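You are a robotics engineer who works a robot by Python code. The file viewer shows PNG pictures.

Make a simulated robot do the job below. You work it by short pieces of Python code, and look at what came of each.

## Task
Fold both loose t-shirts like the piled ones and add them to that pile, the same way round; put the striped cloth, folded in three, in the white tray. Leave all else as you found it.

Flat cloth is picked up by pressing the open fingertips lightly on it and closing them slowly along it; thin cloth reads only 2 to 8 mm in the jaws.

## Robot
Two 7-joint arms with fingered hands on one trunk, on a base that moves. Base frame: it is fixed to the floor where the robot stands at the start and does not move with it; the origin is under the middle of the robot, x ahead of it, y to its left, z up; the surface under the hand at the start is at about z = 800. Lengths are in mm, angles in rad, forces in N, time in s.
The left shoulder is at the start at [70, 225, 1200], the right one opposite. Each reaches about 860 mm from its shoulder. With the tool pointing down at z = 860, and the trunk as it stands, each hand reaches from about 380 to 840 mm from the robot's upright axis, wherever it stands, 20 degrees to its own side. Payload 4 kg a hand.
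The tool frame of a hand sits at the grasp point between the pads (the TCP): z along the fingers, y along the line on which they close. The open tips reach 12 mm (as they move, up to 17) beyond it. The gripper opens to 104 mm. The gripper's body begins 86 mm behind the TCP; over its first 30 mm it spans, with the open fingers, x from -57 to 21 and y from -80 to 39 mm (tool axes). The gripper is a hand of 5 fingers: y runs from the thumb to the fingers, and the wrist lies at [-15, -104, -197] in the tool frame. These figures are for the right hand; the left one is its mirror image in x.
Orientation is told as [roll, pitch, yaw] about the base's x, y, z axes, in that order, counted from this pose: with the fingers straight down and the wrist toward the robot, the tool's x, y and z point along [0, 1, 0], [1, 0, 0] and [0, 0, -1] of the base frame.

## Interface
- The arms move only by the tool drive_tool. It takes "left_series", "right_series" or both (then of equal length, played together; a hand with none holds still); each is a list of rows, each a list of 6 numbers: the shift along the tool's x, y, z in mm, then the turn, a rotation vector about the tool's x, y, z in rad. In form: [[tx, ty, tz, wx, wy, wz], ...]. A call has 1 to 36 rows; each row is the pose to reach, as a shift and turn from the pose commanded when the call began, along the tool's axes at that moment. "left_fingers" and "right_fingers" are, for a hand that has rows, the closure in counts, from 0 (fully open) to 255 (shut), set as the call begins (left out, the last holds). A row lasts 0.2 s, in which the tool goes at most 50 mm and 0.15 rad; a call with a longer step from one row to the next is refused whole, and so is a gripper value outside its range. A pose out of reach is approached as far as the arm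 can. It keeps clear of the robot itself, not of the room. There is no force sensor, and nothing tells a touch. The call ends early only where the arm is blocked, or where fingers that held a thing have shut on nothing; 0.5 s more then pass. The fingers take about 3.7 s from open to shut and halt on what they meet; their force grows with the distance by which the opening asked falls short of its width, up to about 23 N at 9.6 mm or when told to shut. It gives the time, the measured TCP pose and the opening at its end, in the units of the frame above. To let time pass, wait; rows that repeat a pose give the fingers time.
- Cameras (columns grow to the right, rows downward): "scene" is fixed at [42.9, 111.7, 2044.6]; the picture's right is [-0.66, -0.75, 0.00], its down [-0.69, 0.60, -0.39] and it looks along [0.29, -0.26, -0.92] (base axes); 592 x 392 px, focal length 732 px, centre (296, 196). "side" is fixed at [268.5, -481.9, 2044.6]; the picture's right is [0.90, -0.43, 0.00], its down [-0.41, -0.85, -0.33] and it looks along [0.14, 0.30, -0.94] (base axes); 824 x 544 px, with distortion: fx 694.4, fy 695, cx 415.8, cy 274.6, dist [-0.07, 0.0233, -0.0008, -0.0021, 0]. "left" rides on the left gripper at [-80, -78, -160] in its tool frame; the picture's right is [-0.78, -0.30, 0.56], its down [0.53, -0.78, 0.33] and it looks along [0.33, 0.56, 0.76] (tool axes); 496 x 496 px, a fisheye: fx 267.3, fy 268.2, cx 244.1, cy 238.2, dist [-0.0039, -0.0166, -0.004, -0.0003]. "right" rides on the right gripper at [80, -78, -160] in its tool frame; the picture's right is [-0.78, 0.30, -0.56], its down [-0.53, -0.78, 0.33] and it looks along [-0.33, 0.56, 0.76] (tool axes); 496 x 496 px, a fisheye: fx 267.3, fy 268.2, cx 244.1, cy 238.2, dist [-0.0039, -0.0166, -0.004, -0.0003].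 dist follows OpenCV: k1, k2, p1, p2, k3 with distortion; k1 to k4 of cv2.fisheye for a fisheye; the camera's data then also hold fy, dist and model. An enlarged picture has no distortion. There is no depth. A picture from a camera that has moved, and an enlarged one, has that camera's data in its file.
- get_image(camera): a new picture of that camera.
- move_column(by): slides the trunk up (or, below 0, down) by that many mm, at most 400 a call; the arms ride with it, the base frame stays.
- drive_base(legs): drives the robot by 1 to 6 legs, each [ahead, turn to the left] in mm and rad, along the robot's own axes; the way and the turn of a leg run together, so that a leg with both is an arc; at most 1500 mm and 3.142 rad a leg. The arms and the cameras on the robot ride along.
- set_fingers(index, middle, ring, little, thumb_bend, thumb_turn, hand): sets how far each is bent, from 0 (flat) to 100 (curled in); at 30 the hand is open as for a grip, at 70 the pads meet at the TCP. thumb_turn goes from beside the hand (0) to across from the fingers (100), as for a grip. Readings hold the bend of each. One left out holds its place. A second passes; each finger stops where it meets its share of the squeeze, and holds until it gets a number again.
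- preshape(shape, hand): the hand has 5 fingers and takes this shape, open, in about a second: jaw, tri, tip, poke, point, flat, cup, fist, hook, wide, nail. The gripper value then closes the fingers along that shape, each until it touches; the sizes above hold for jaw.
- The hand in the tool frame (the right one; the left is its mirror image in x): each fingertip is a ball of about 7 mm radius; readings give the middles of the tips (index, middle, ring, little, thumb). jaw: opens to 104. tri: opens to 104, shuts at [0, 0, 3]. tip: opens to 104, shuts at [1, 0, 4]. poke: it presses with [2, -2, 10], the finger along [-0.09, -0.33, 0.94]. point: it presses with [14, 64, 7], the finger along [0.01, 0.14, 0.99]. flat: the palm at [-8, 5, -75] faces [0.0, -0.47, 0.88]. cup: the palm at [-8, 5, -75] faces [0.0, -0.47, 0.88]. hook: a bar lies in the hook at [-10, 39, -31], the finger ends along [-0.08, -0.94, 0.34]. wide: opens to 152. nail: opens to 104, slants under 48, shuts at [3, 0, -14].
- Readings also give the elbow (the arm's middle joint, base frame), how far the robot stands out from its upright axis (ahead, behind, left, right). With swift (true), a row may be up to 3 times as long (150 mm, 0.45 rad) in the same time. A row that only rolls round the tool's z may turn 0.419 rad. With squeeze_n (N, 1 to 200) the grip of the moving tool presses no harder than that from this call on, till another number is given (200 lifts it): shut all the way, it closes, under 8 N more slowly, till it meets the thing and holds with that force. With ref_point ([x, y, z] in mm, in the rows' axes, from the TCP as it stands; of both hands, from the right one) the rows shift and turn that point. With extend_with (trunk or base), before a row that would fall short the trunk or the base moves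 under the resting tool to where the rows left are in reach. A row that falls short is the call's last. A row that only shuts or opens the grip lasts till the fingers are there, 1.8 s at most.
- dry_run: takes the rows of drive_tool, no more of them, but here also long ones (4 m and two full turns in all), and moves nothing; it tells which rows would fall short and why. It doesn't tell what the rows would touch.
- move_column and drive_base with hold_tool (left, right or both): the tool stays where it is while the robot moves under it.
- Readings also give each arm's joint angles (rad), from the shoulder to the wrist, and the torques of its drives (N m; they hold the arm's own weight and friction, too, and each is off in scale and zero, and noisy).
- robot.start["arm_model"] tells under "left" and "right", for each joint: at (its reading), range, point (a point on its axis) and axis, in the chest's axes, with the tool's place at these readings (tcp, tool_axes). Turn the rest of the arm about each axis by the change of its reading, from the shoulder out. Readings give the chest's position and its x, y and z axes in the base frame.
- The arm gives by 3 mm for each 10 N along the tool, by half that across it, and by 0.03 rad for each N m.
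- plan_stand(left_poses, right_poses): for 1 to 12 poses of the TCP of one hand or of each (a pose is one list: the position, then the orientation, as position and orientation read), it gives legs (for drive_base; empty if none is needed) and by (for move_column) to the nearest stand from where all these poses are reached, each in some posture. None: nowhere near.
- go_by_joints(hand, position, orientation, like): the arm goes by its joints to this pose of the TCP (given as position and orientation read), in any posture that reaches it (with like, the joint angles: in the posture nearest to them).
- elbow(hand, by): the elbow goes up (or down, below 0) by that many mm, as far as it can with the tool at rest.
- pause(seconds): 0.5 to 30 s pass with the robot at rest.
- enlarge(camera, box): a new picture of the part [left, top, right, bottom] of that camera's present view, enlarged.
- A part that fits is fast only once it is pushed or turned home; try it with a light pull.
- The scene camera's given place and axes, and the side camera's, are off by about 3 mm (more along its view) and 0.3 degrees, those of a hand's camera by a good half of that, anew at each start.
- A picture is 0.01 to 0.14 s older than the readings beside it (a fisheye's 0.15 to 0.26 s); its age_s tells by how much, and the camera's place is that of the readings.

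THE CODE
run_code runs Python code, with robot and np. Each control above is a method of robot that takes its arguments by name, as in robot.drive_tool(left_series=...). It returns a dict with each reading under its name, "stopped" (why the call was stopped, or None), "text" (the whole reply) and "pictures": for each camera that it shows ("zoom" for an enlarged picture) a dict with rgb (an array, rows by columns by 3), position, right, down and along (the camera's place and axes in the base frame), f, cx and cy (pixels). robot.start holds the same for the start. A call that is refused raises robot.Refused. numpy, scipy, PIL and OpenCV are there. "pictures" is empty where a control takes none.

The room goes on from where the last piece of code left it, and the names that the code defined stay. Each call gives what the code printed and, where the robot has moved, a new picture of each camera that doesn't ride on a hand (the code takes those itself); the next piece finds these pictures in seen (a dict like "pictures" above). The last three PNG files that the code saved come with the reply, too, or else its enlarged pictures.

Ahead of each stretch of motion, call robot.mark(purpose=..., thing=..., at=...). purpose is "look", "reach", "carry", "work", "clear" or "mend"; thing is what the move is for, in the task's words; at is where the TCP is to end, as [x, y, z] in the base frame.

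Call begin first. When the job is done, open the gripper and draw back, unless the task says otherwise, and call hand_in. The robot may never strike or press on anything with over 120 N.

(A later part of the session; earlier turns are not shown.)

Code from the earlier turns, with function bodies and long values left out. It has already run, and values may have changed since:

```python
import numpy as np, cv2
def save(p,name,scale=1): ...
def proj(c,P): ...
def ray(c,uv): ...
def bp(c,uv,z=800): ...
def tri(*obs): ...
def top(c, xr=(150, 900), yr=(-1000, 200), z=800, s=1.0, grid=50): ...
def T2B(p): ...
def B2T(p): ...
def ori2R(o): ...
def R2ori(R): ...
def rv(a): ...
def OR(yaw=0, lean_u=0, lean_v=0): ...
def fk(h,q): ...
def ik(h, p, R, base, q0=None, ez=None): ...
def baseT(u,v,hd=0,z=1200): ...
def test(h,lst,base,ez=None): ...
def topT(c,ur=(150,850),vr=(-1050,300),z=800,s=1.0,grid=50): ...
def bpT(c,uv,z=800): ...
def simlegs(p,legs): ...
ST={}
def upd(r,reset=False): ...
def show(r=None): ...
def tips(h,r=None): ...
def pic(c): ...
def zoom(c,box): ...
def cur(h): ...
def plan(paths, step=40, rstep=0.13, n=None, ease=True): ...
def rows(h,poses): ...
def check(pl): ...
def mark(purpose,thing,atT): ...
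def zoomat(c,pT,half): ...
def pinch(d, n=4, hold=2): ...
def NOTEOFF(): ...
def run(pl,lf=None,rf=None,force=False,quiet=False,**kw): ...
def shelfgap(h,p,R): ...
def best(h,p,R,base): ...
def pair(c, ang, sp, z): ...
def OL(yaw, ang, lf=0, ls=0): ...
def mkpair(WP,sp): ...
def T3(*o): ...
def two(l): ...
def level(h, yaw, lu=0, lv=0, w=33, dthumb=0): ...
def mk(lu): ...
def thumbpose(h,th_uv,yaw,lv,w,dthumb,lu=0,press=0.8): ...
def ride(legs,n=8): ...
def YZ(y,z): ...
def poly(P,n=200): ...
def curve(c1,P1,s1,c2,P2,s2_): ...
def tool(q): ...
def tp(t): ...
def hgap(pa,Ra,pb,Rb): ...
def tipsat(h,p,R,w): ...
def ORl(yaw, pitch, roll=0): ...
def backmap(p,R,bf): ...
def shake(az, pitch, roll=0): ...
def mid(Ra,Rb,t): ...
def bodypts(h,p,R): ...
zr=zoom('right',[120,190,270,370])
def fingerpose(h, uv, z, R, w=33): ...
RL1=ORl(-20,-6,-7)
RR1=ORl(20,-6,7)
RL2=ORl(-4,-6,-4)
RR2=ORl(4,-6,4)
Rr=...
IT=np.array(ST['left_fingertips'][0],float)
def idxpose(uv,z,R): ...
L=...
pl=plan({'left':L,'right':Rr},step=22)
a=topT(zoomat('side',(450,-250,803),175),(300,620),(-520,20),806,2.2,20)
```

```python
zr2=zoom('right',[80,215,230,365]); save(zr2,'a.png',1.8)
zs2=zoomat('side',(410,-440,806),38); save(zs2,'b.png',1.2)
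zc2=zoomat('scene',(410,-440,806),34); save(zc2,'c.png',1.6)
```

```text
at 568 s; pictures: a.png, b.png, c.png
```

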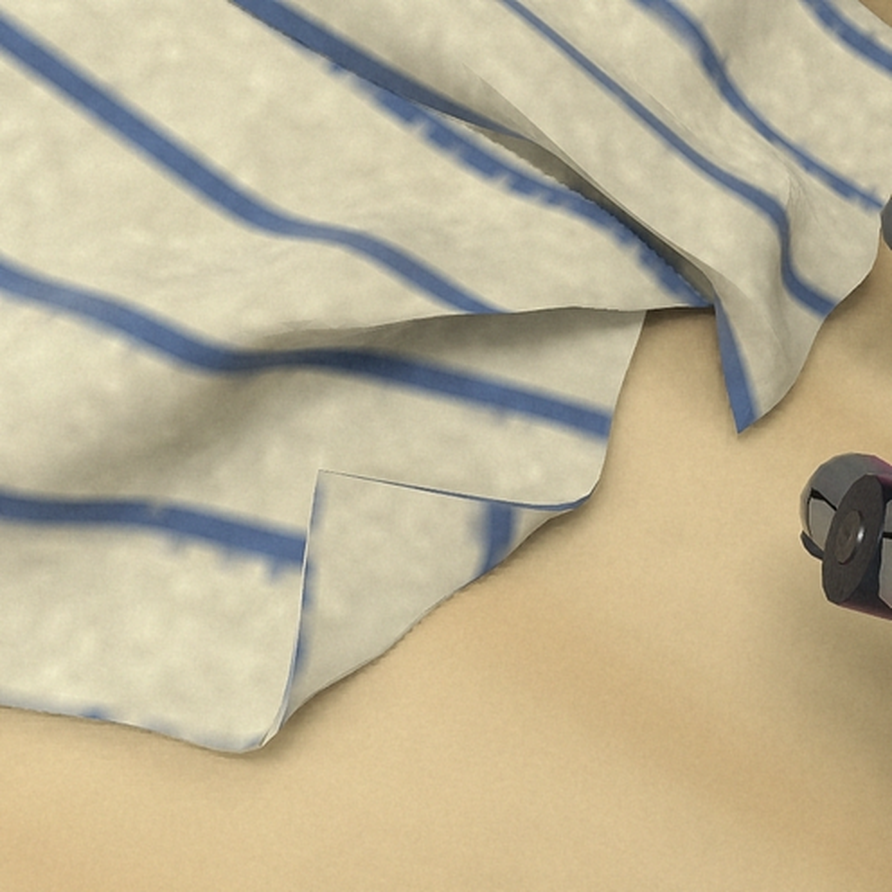

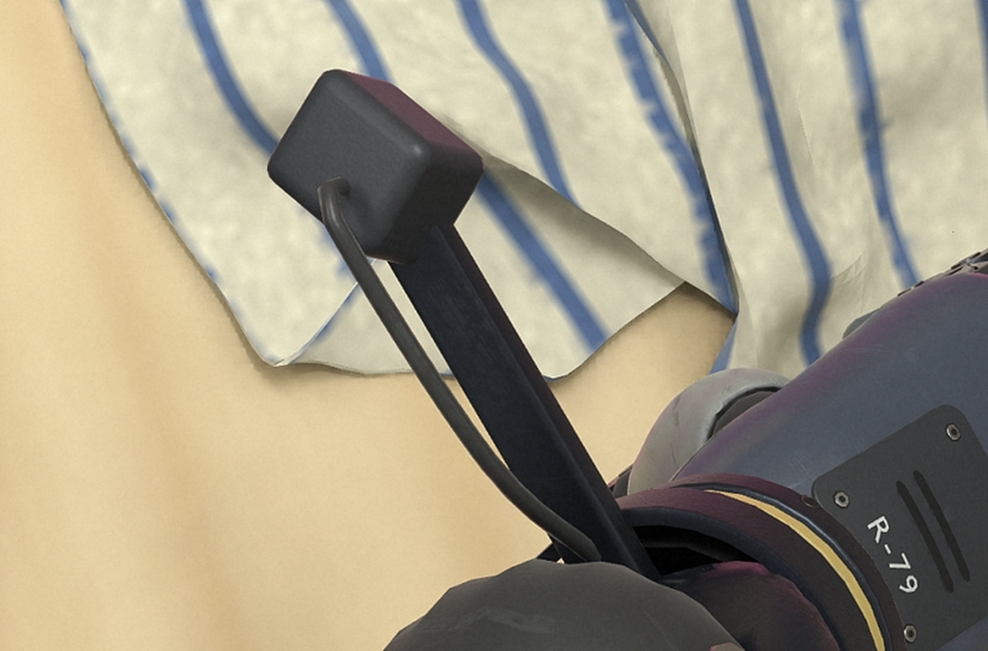

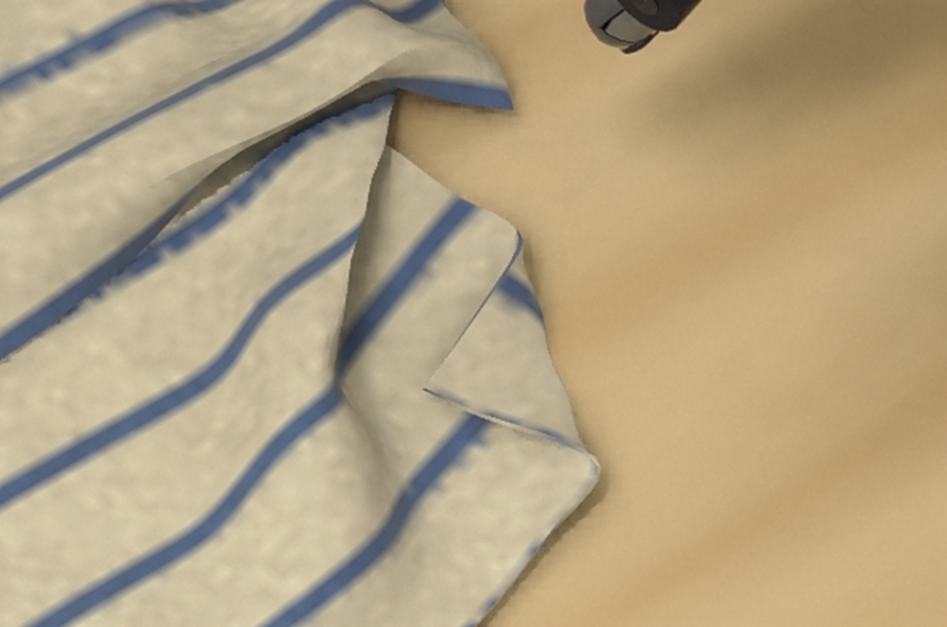

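```python
print('tip',T3((zr2,(319,471),1.8),(zr,(245,506),1.6)),T3((zr2,(319,471),1.8),(zc2,(425,389),1.6)))
print('near crease end',T3((zr2,(262,745),1.8),(zs2,(280,364),1.2)))
print('far crease end',T3((zr2,(592,495),1.8),(zs2,(560,378),1.2)))
print('pleat',T3((zr2,(484,313),1.8),(zs2,(572,203),1.2)))
print('pleat edge cross',bpT(zr2,np.array((645,311))/1.8,803))
print('flap corner',bpT(zr2,np.array((739,433))/1.8,803))
def thp(h,uv,z,R,th=(0,-25,3.4)):
    return np.array([uv[0],uv[1],z])-B2T(R@np.array(th)),R
Rs=ORl(0,18,0)
for uv,z in (((390,-398),830),((388,-400),810.5),((382,-445),810.5),((356,-452),808)):
    p,R=thp('right',uv,z,Rs); print(np.round(p),tipsat('right',p,R,34).tolist())
```

```text
tip (array([ 398.9, -414.4,  802.4]), [0.4, 0.4]) (array([ 398.5, -414.3,  822. ]), [1.0, 1.0])
near crease end (array([ 365.3, -431.1,  820.2]), [1.0, 1.0])
far crease end (array([ 418.3, -454.8,  796.1]), [1.5, 1.5])
pleat (array([ 437.5, -422.1,  778.1]), [0.6, 0.6])
pleat edge cross [ 447.99712749 -444.5690165   803.        ]
flap corner [ 438.11475989 -471.46888028  803.        ]
[ 413. -398.  841.] [[437.0, -392.0, 845.0], [437.0, -409.0, 845.0], [436.0, -425.0, 848.0], [391.0, -398.0, 831.0]]
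[ 411. -400.  821.] [[435.0, -394.0, 825.0], [435.0, -411.0, 825.0], [434.0, -427.0, 829.0], [389.0, -400.0, 811.0]]
[ 405. -445.  821.] [[429.0, -439.0, 825.0], [429.0, -456.0, 825.0], [428.0, -472.0, 829.0], [383.0, -445.0, 811.0]]
[ 379. -452.  819.] [[403.0, -446.0, 823.0], [403.0, -463.0, 823.0], [402.0, -479.0, 826.0], [357.0, -452.0, 809.0]]
at 568 s; pictures: none, as the robot has not moved
```

```python
RLp=ORl(0,0.4)
pLp=np.array([391,-46,810.4])
L=[(pLp+[12,4,32],RLp),(pLp+[0,0,10],RLp),(pLp,RLp)]
Rr=[thp('right',(398,-412),845,Rs),thp('right',(391,-398),822,Rs),thp('right',(391,-398),810.6,Rs)]
pl=plan({'left':L,'right':Rr},step=25)
assert check(pl)
mark('reach','striped cloth',Rr[-1][0])
run(pl,quiet=True)
print(np.round(tips('left'),1)[[0,4]],np.round(tips('right'),1))
Rr=[thp('right',(389,-415),810.3,Rs),thp('right',(383,-448),810.0,Rs)]
mark('work','striped cloth',Rr[-1][0])
run(plan({'right':Rr},step=9))
print(np.round(tips('right'),1))
zr3=zoom('right',[130,200,310,380]); save(zr3,'a.png',1.8)
zc3=zoomat('scene',(410,-440,806),34); save(zc3,'c.png',1.6)
save(zoom('left',[190,220,370,400]),'b.png',1.5)
```

```text
left 7 rows; shelf gap 158
right 7 rows; shelf gap 166
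hand gap 138
every row is in reach
[[412.6 -45.1 809.3]
 [370.  -45.8 809.2]] [[ 436.2 -392.2  825.8]
 [ 435.  -409.   826. ]
 [ 434.2 -425.   829.5]
 [ 432.7 -440.2  842.1]
 [ 388.6 -398.2  811.7]]
t 571.7 stopped None base [ -91. -298.] -0.001 chest z 1350.6
left [391.  -45.4 812.7] dev [0.  0.6 2.3] w 20.5 el [ 162.  169. 1212.] q [ 0.95  0.86 -1.87  1.66  0.09 -0.78  1.7 ]
right [ 403.2 -447.9  821.9] dev [-2.5  0.1  0.9] w 33.5 el [ 194. -697. 1175.] q [ 0.92  0.63 -1.99  1.66 -0.31 -1.11  2.06]
[[ 428.  -442.1  825.1]
 [ 426.8 -459.   825.3]
 [ 426.  -474.9  828.8]
 [ 424.5 -490.1  841.4]
 [ 380.5 -448.2  811. ]]
at 572 s; pictures: scene, side, a.png, c.png, b.png
```

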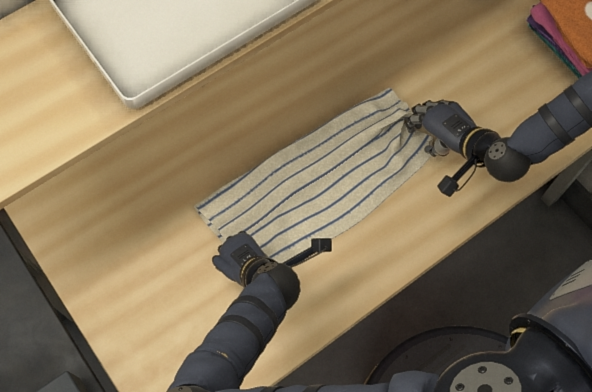

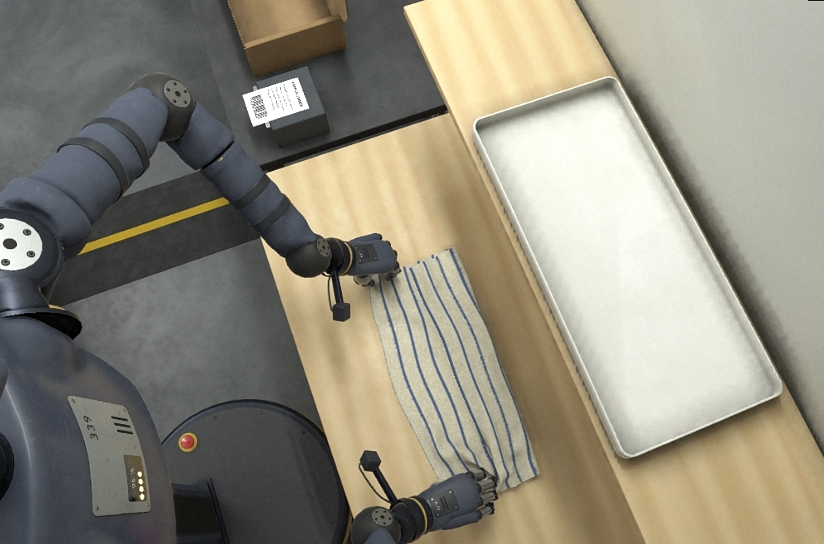

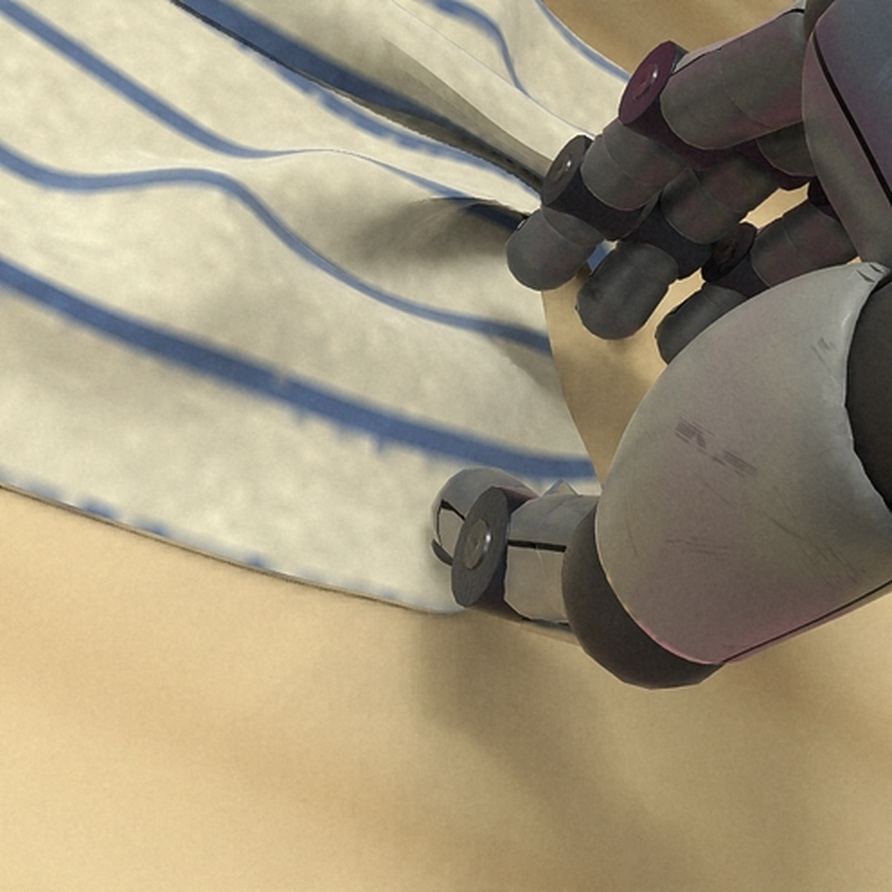

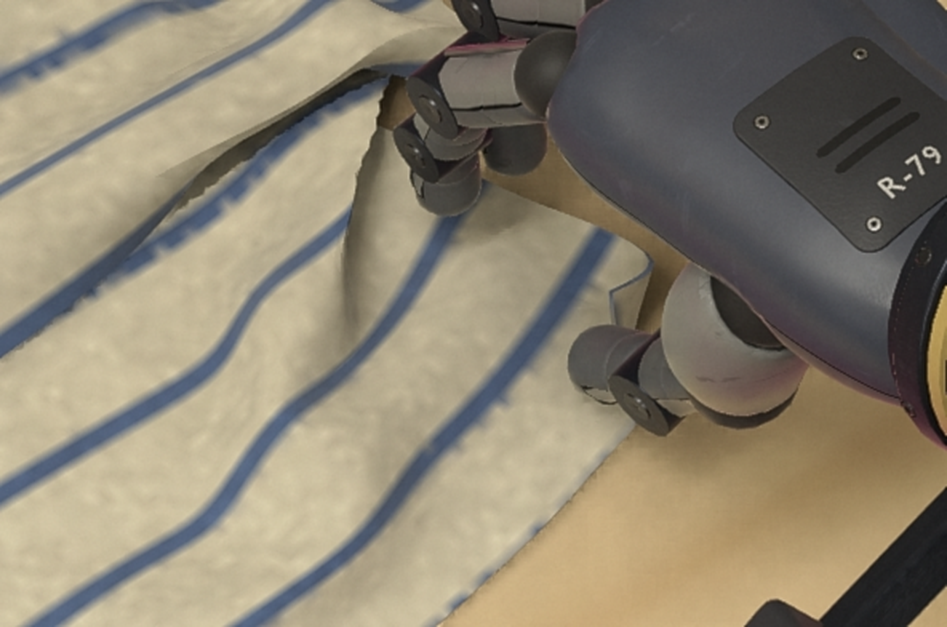

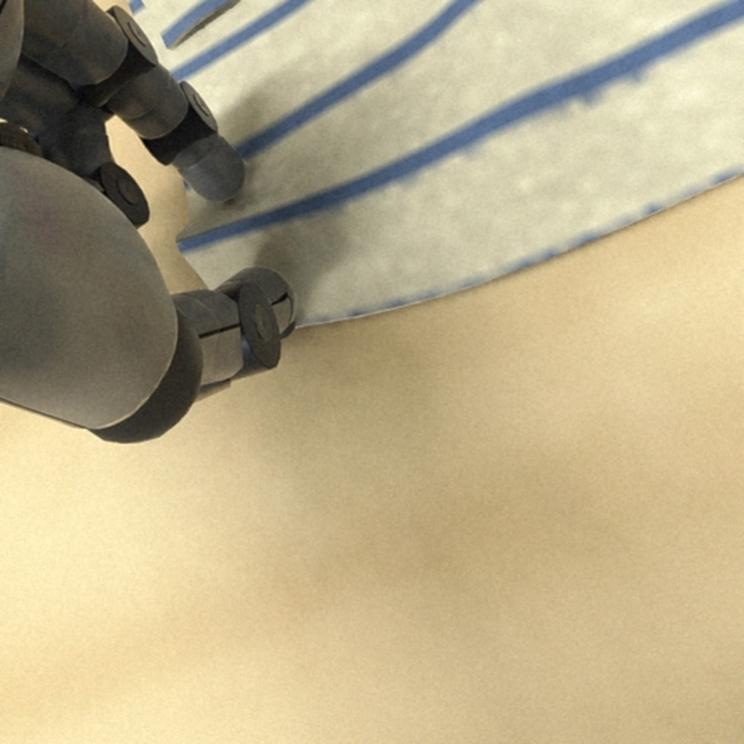

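```python
for q in [(0,487),(260,570),(450,614),(545,290),(560,400),(595,470)]:
    print(q,np.round(bpT(zr3,np.array(q)/1.8,803),1))
off=np.array([365.3,-431.1,0])-bpT(zc2,np.array((597,468))/1.6,805)*[1,1,0]
print(off)
for q in [(485,182),(607,230),(650,265),(612,292),(635,430),(535,530),(440,626)]:
    print(q,np.round(bpT(zc3,np.array(q)/1.6,804)+off,1))
```

```text
(0, 487) [ 354.7 -380.2  803. ]
(260, 570) [ 359.8 -416.3  803. ]
(450, 614) [ 366.8 -447.5  803. ]
(545, 290) [ 441.2 -453.5  803. ]
(560, 400) [ 417.  -461.3  803. ]
(595, 470) [ 406.3 -471.5  803. ]
[-4.63023215  6.88982493  0.        ]
(485, 182) [ 429.7 -455.5  804. ]
(607, 230) [ 406.2 -468.6  804. ]
(650, 265) [ 394.7 -470.5  804. ]
(612, 292) [ 394.5 -460.1  804. ]
(635, 430) [ 367.6 -443.4  804. ]
(535, 530) [ 362.3 -412.3  804. ]
(440, 626) [ 357.3 -383.1  804. ]
at 572 s; pictures: none, as the robot has not moved
```

```python
Rr=[thp('right',(383,-464),809.6,Rs),thp('right',(383,-464),807.2,Rs)]
mark('work','striped cloth',thp('right',(357,-458),807.2,Rs)[0])
run(plan({'right':Rr},step=7),quiet=True)
print(np.round(tips('right')[4],1))
run(plan({'right':[thp('right',(357,-458),807.2,Rs)]},step=7))
print(np.round(tips('right')[4],1))
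zr3=zoom('right',[110,170,310,370]); save(zr3,'a.png',1.8)
zc3=zoomat('scene',(410,-440,806),40); save(zc3,'c.png',1.6)
a=topT(zoomat('side',(450,-250,803),175),(300,620),(-520,20),806,2.2,20)
save(a,'b.png',1)
```

```text
[ 381.2 -463.6  809.3]
t 574.5 stopped None base [ -91. -298.] -0.001 chest z 1350.2
left [390.9 -45.4 812.7] dev [-0.1  0.6  2.3] w 20.5 el [ 162.  169. 1212.] q [ 0.95  0.86 -1.87  1.67  0.09 -0.78  1.7 ]
right [ 377.1 -457.2  820.3] dev [-2.6  0.8  2.1] w 33.3 el [ 183. -709. 1174.] q [ 0.89  0.67 -2.01  1.73 -0.36 -1.15  2.08]
[ 354.  -456.7  809.9]
at 575 s; pictures: scene, side, a.png, c.png, b.png
```

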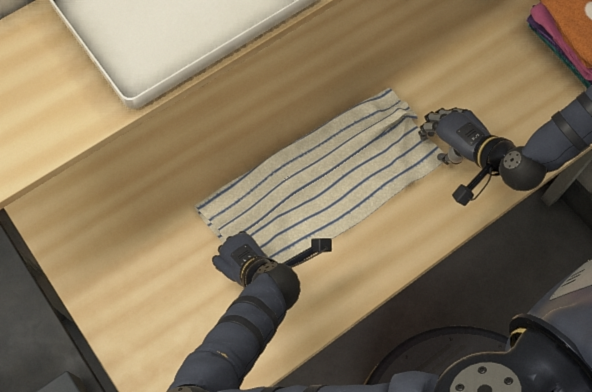

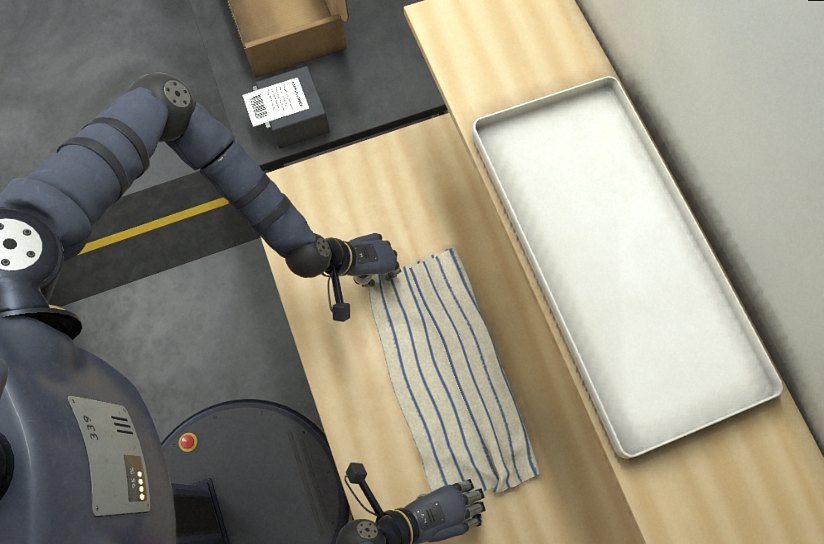

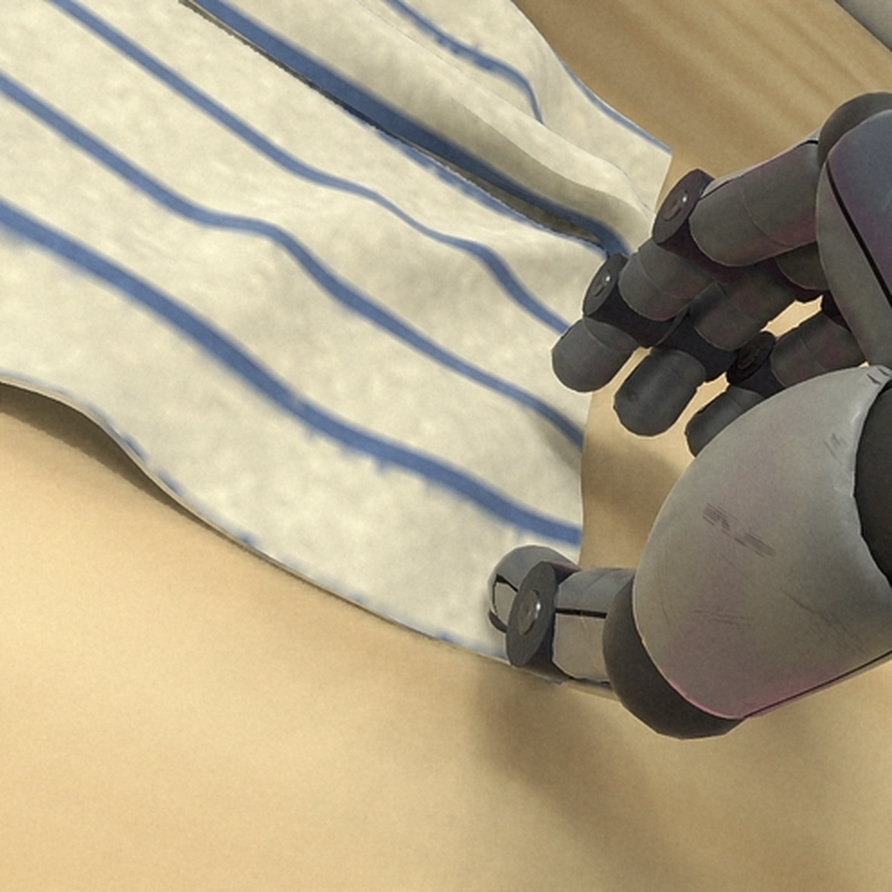

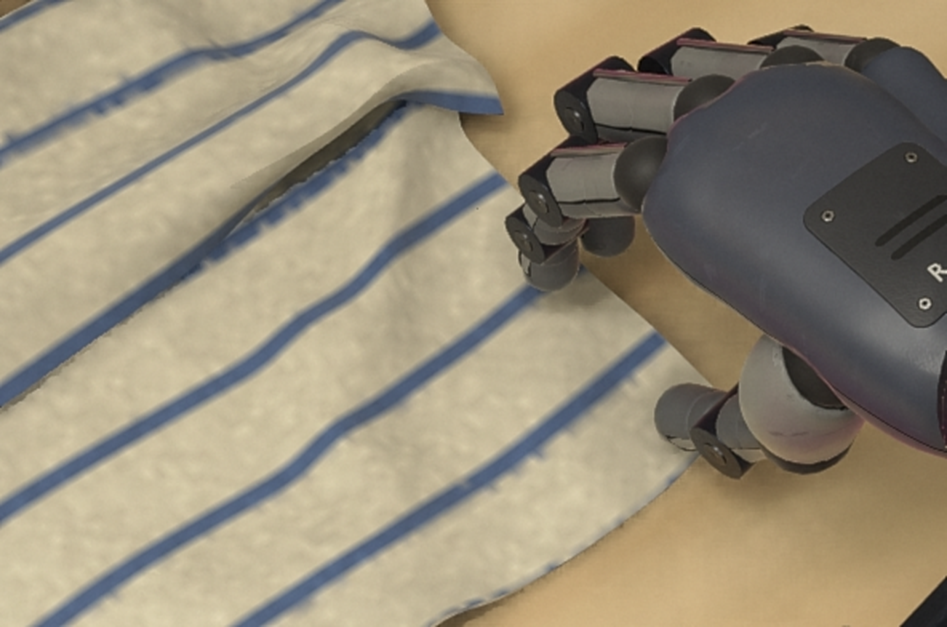

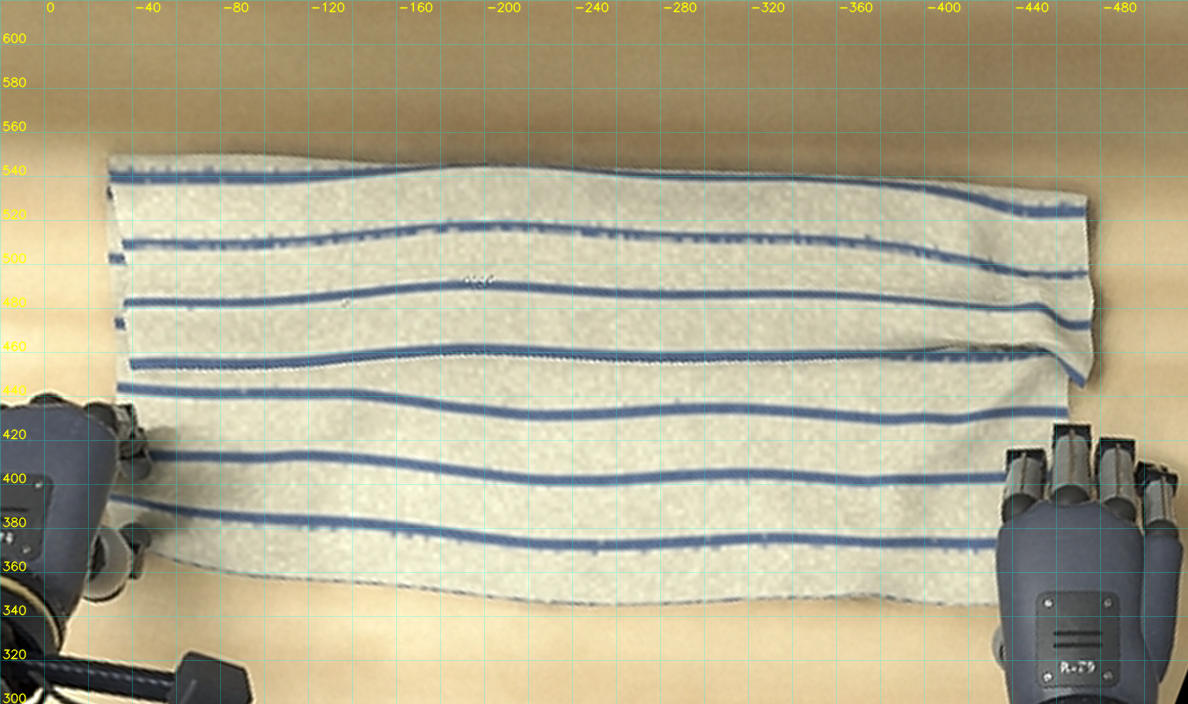

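```python
gR,RgR=thumbpose('right',(353.5,-452),5,2,33,0,press=2.0); print(gR,tipsat('right',gR,RgR,33).tolist())
mark('reach','striped cloth',gR)
p,R=cur('right')
a=thp('right',(355,-455),815,mid(Rs,RgR,0.4))
pl=plan({'right':[a,(gR+[0,0,6],RgR),(gR,RgR)]},step=8,rstep=0.08)
assert check(pl)
run(pl,quiet=True); print(np.round(tips('right'),1),ST['right_grip_width'])
save(zoom('right',[130,200,310,380]),'a.png',1.6)
```

```text
[ 376.82432117 -450.08676073  810.09206978] [[400.0, -442.0, 807.0], [401.0, -459.0, 806.0], [403.0, -475.0, 810.0], [354.0, -452.0, 806.0]]
right 7 rows; shelf gap 252
every row is in reach
[[ 398.6 -441.5  810. ]
 [ 398.9 -458.4  809.8]
 [ 400.4 -474.4  812.8]
 [ 403.8 -489.8  824.7]
 [ 349.4 -451.   809.9]] 32.8
at 576 s; pictures: scene, side, a.png
```

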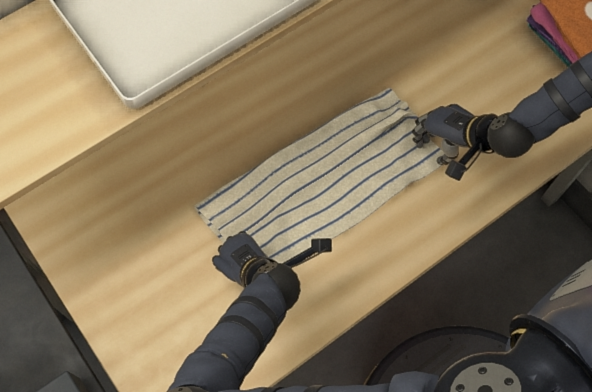

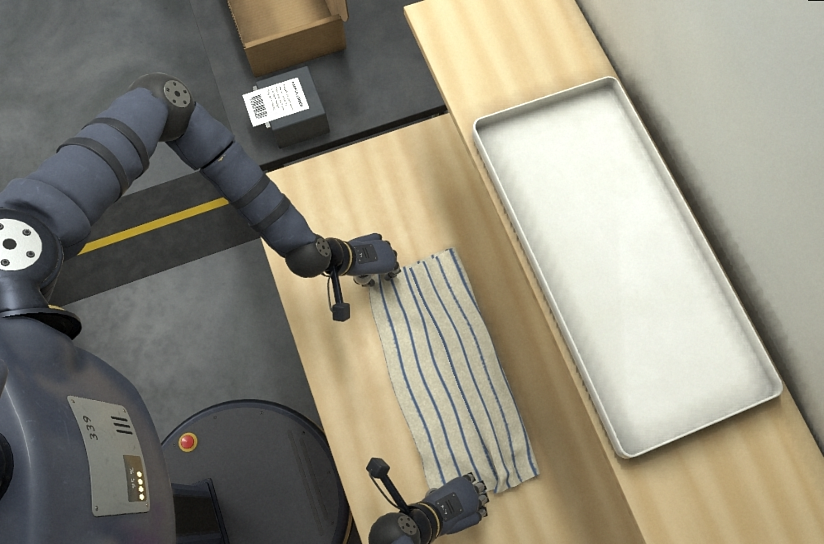

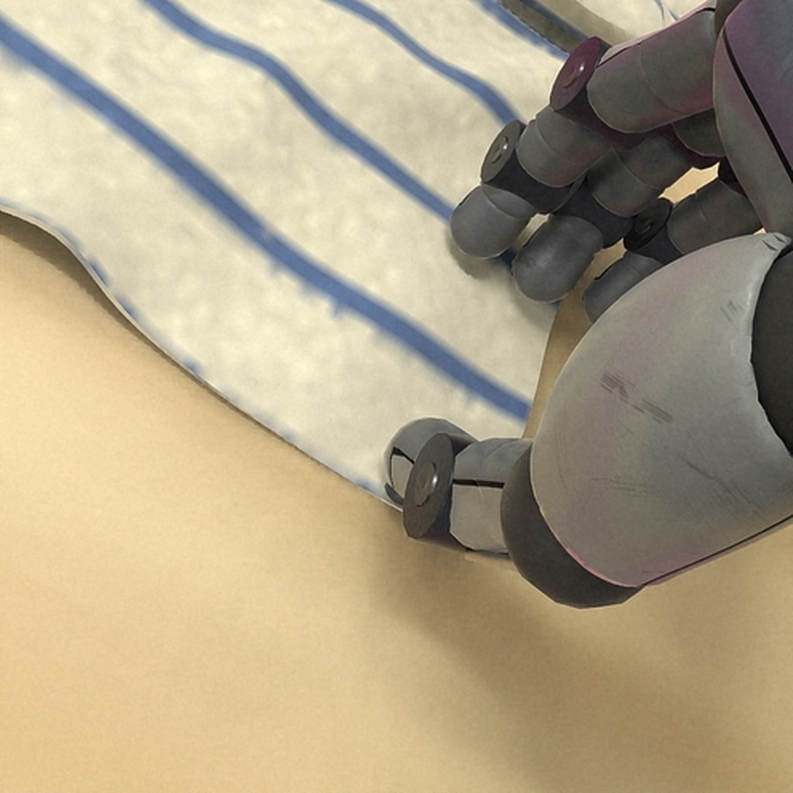

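```python
pinch({'left':(8,0,0.8),'right':(14,1,0.5)},n=6,hold=2)
pL,RL=cur('left'); pR,RR=cur('right')
mark('work','striped cloth',(484,-450,822))
run(plan({'left':[(pL+[8,0,35],RL)],'right':[(pR+[6,-2,35],RR)]},step=13))
save(zoom('left',[170,170,370,370]),'l.png',1.6); save(zoom('right',[120,170,320,370]),'r.png',1.6)
a=topT(zoomat('side',(450,-250,803),175),(300,620),(-520,20),806,2.2,20); save(a,'t.png',1)
```

```text
t 578.9 stopped None base [ -91. -298.] -0.001 chest z 1350.0
left [398.5 -45.8 812.7] dev [-0.5  0.2  1.5] w 5.1 el [ 166.  166. 1211.] q [ 0.96  0.85 -1.87  1.64  0.11 -0.77  1.69]
right [ 388.4 -448.6  813.9] dev [-2.4  0.4  3.3] w 0.0 el [ 210. -707. 1208.] q [ 1.05  0.66 -2.04  1.67  0.06 -0.85  1.85]
t 580.4 stopped None base [ -91. -298.] -0.001 chest z 1349.8
left [407.9 -46.1 846.5] dev [ 0.9 -0.1  0.3] w 4.3 el [ 169.  175. 1233.] q [ 1.05  0.89 -1.89  1.72  0.2  -0.8   1.63]
right [ 395.  -451.2  846.2] dev [-1.9 -0.1  0.6] w 0.0 el [ 214. -717. 1230.] q [ 1.14  0.7  -2.05  1.76  0.13 -0.88  1.82]
at 581 s; pictures: scene, side, l.png, r.png, t.png
```

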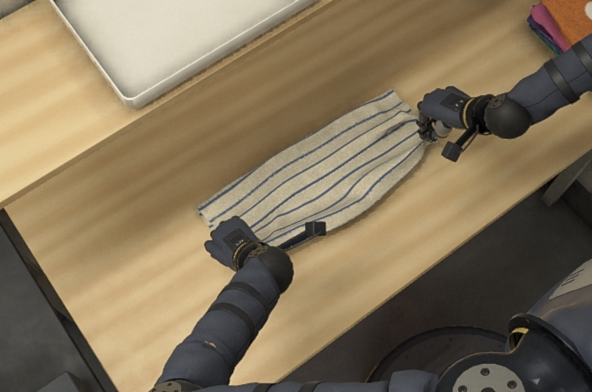

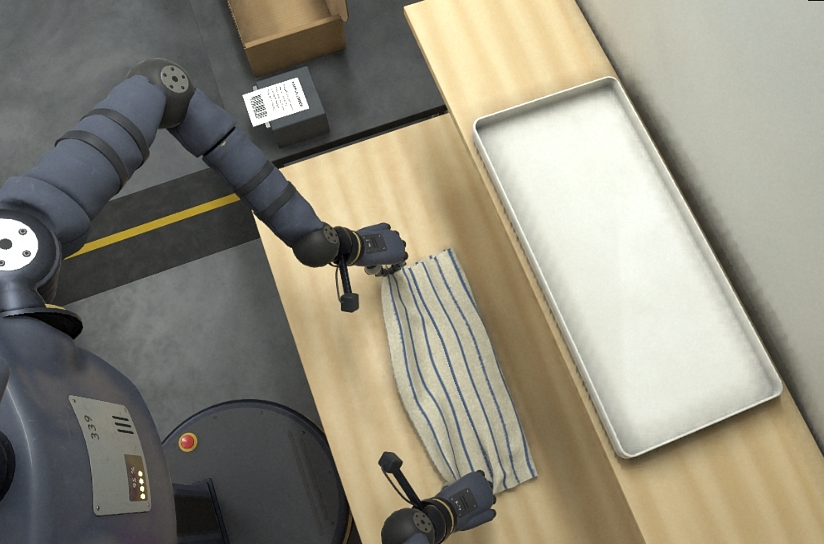

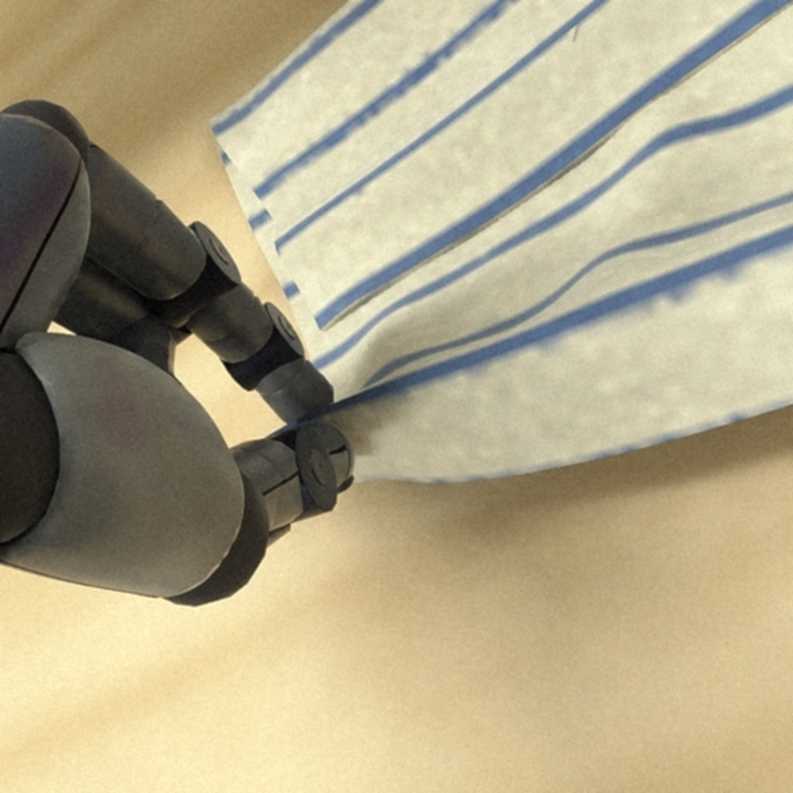

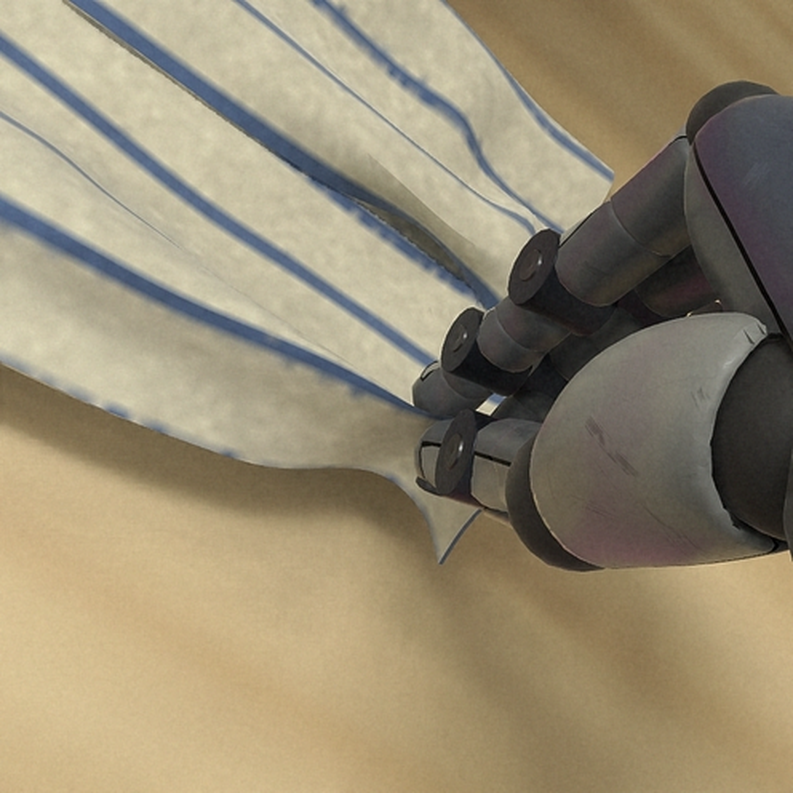

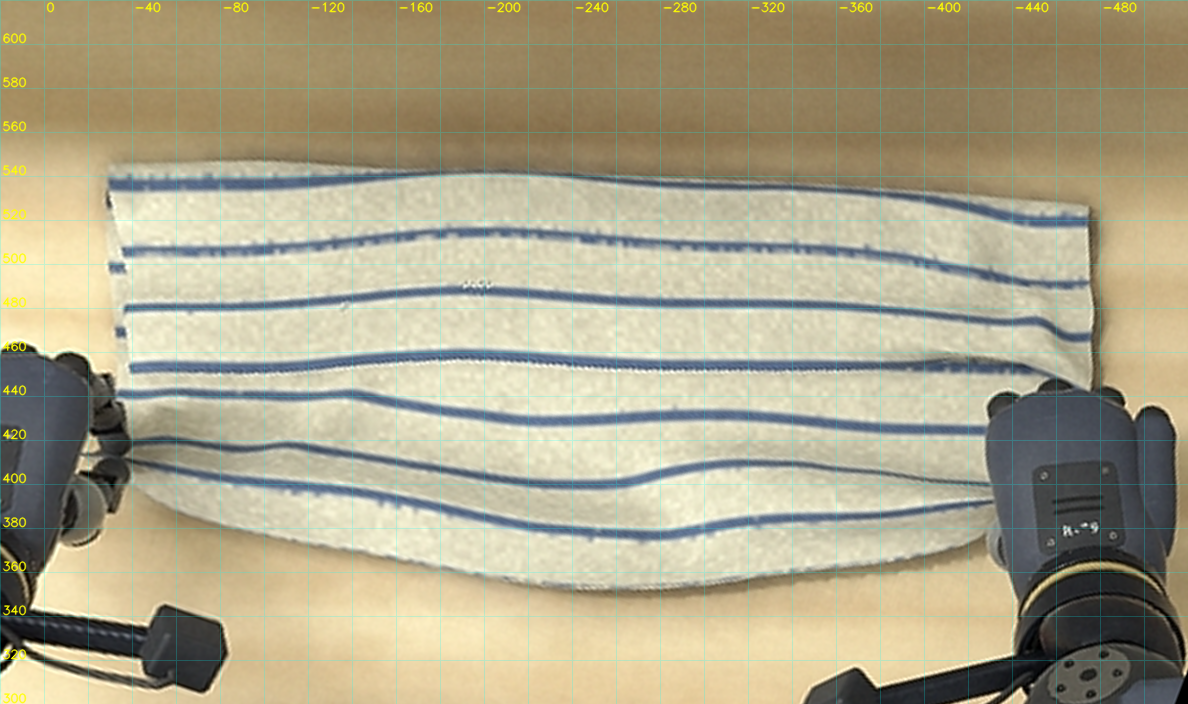

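```python
P={'left':[((422,-43,862),ORl(-4,-5)),((448,-42,872),ORl(-8,-14))],
   'right':[((410,-454,862),ORl(8,-5)),((436,-455,872),ORl(10,-14))]}
pl=plan(P,step=11)
if check(pl):
    run(pl)
    save(pic('left'),'l.png',2); save(pic('right'),'r.png',2)
    a=topT(zoomat('side',(450,-250,803),175),(300,620),(-520,20),806,2.2,20); save(a,'t.png',1)
```

```text
left 7 rows; shelf gap 120
right 7 rows; shelf gap 130
hand gap 205
every row is in reach
t 586.8 stopped None base [ -91. -298.] -0.001 chest z 1351.1
left [447.6 -41.6 872.8] dev [-0.4  0.4  0.8] w 4.2 el [ 221.  147. 1286.] q [ 1.35  0.76 -2.09  1.5   0.97 -0.63  1.03]
right [ 434.  -454.7  872.6] dev [-2.   0.3  0.6] w 0.0 el [ 255. -686. 1282.] q [ 1.36  0.58 -2.12  1.56  0.87 -0.72  1.26]
at 588 s; pictures: scene, side, l.png, r.png, t.png
```

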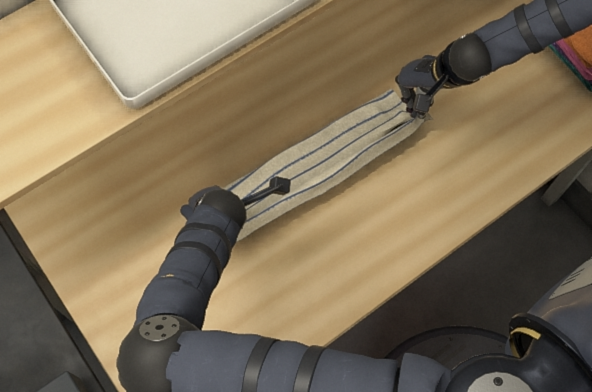

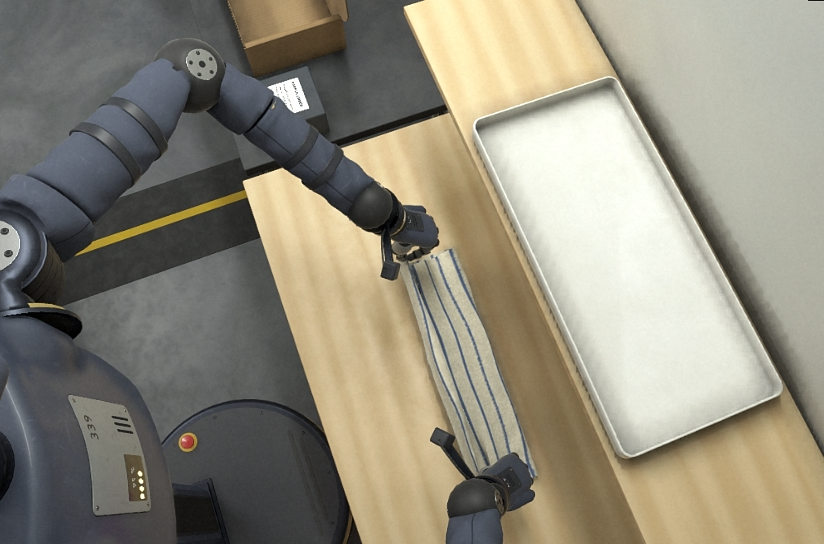

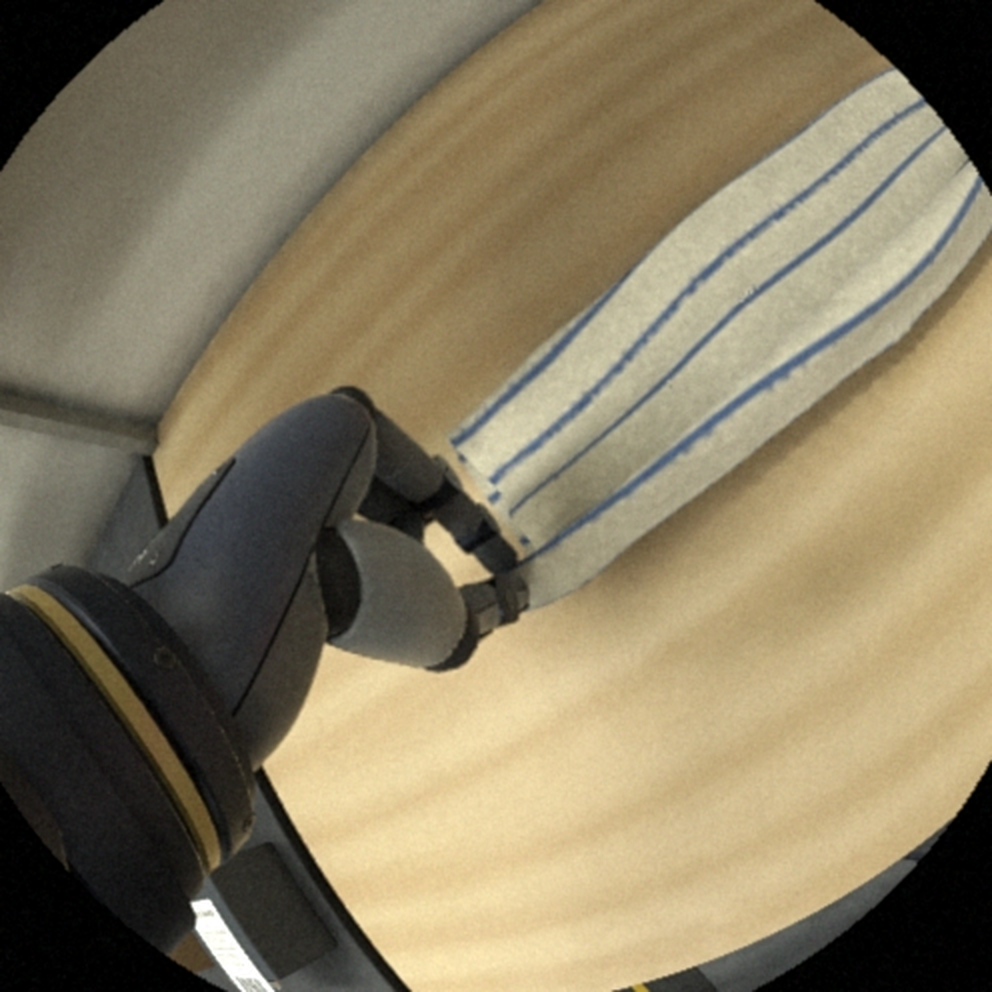

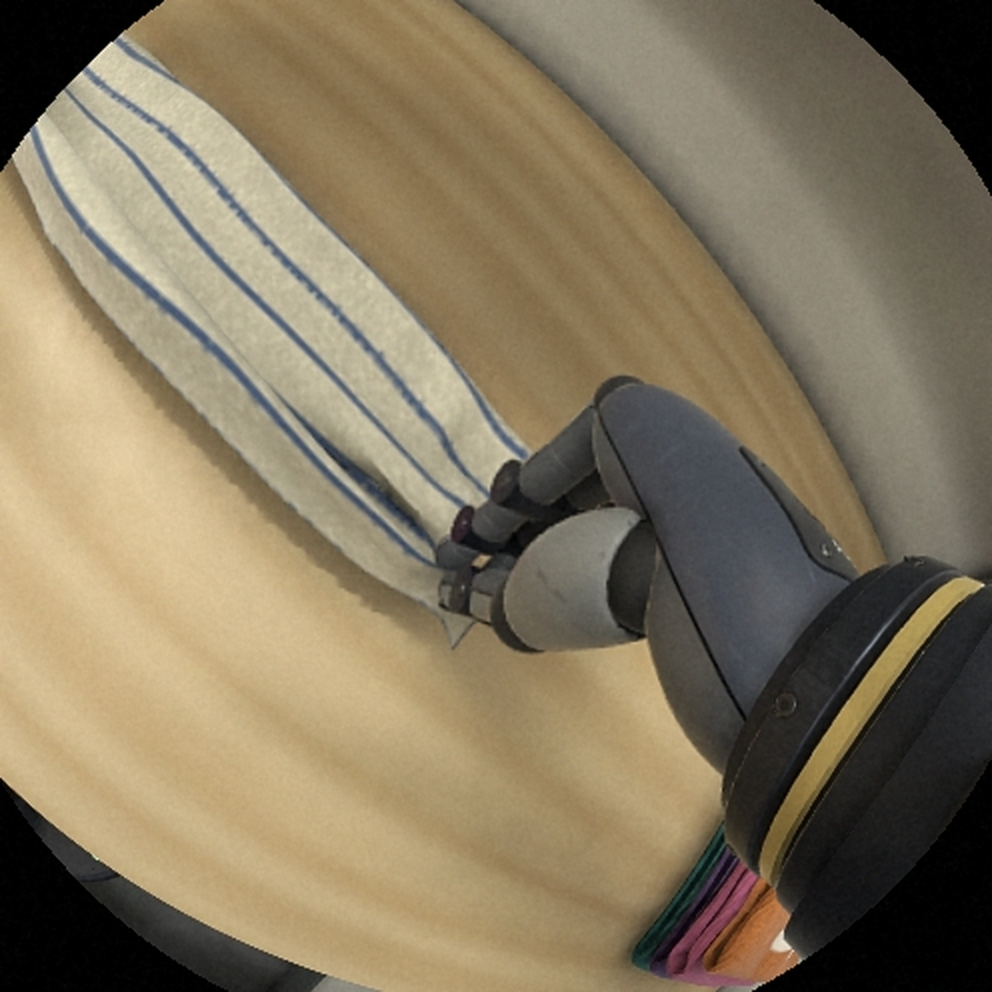

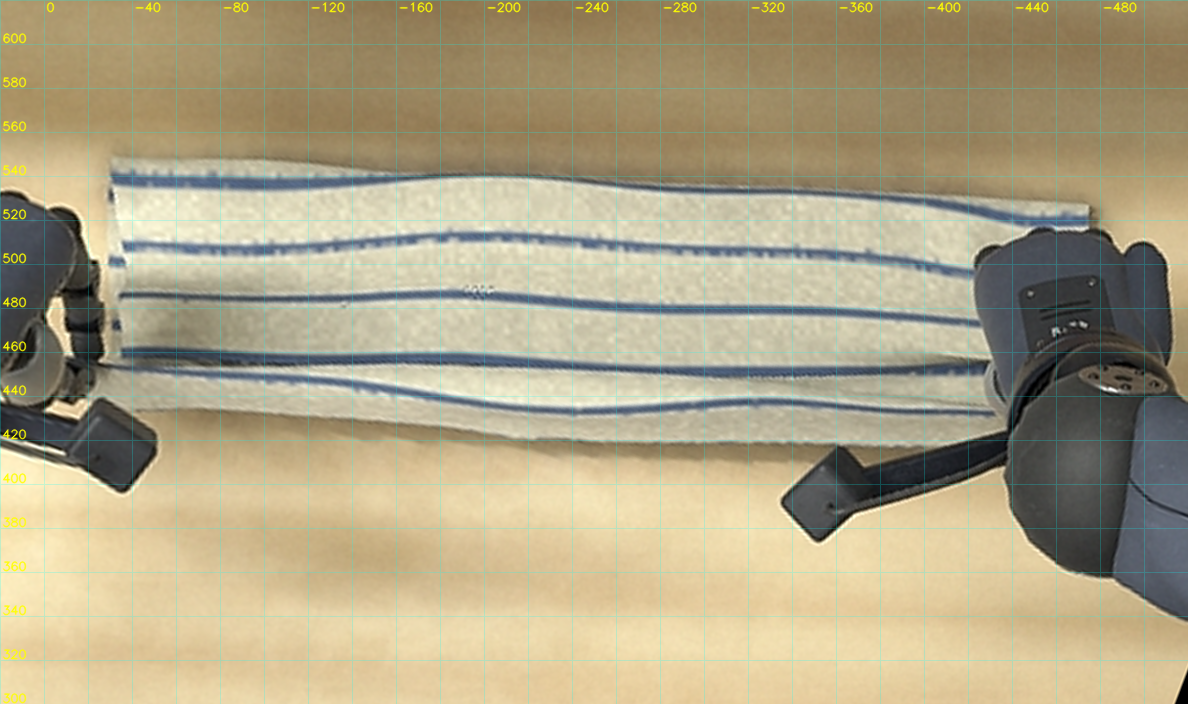

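```python
P={'left':[((474,-42,864),ORl(-8,-18)),((490,-42,846),ORl(-6,-18)),((494,-42,829),ORl(-4,-14))],
   'right':[((461,-455,864),ORl(10,-18)),((476,-455,846),ORl(8,-18)),((479,-455,829),ORl(6,-14))]}
pl=plan(P,step=11)
if check(pl):
    run(pl)
    save(pic('left'),'l.png',2); save(pic('right'),'r.png',2)
    a=topT(zoomat('side',(450,-250,803),175),(380,620),(-520,20),812,2.2,20); save(a,'t.png',1)
```

```text
left 8 rows; shelf gap 78
right 8 rows; shelf gap 89
hand gap 205
every row is in reach
t 593.3 stopped None base [ -91. -298.] -0.001 chest z 1350.4
left [494.  -41.7 829.4] dev [-0.   0.3  0.4] w 4.2 el [ 244.  102. 1251.] q [ 1.25  0.6  -2.06  1.17  1.14 -0.55  0.91]
right [ 476.4 -454.4  829.1] dev [-2.6  0.6  0.1] w 0.0 el [ 267. -646. 1253.] q [ 1.28  0.45 -2.13  1.25  0.99 -0.62  1.19]
at 594 s; pictures: scene, side, l.png, r.png, t.png
```

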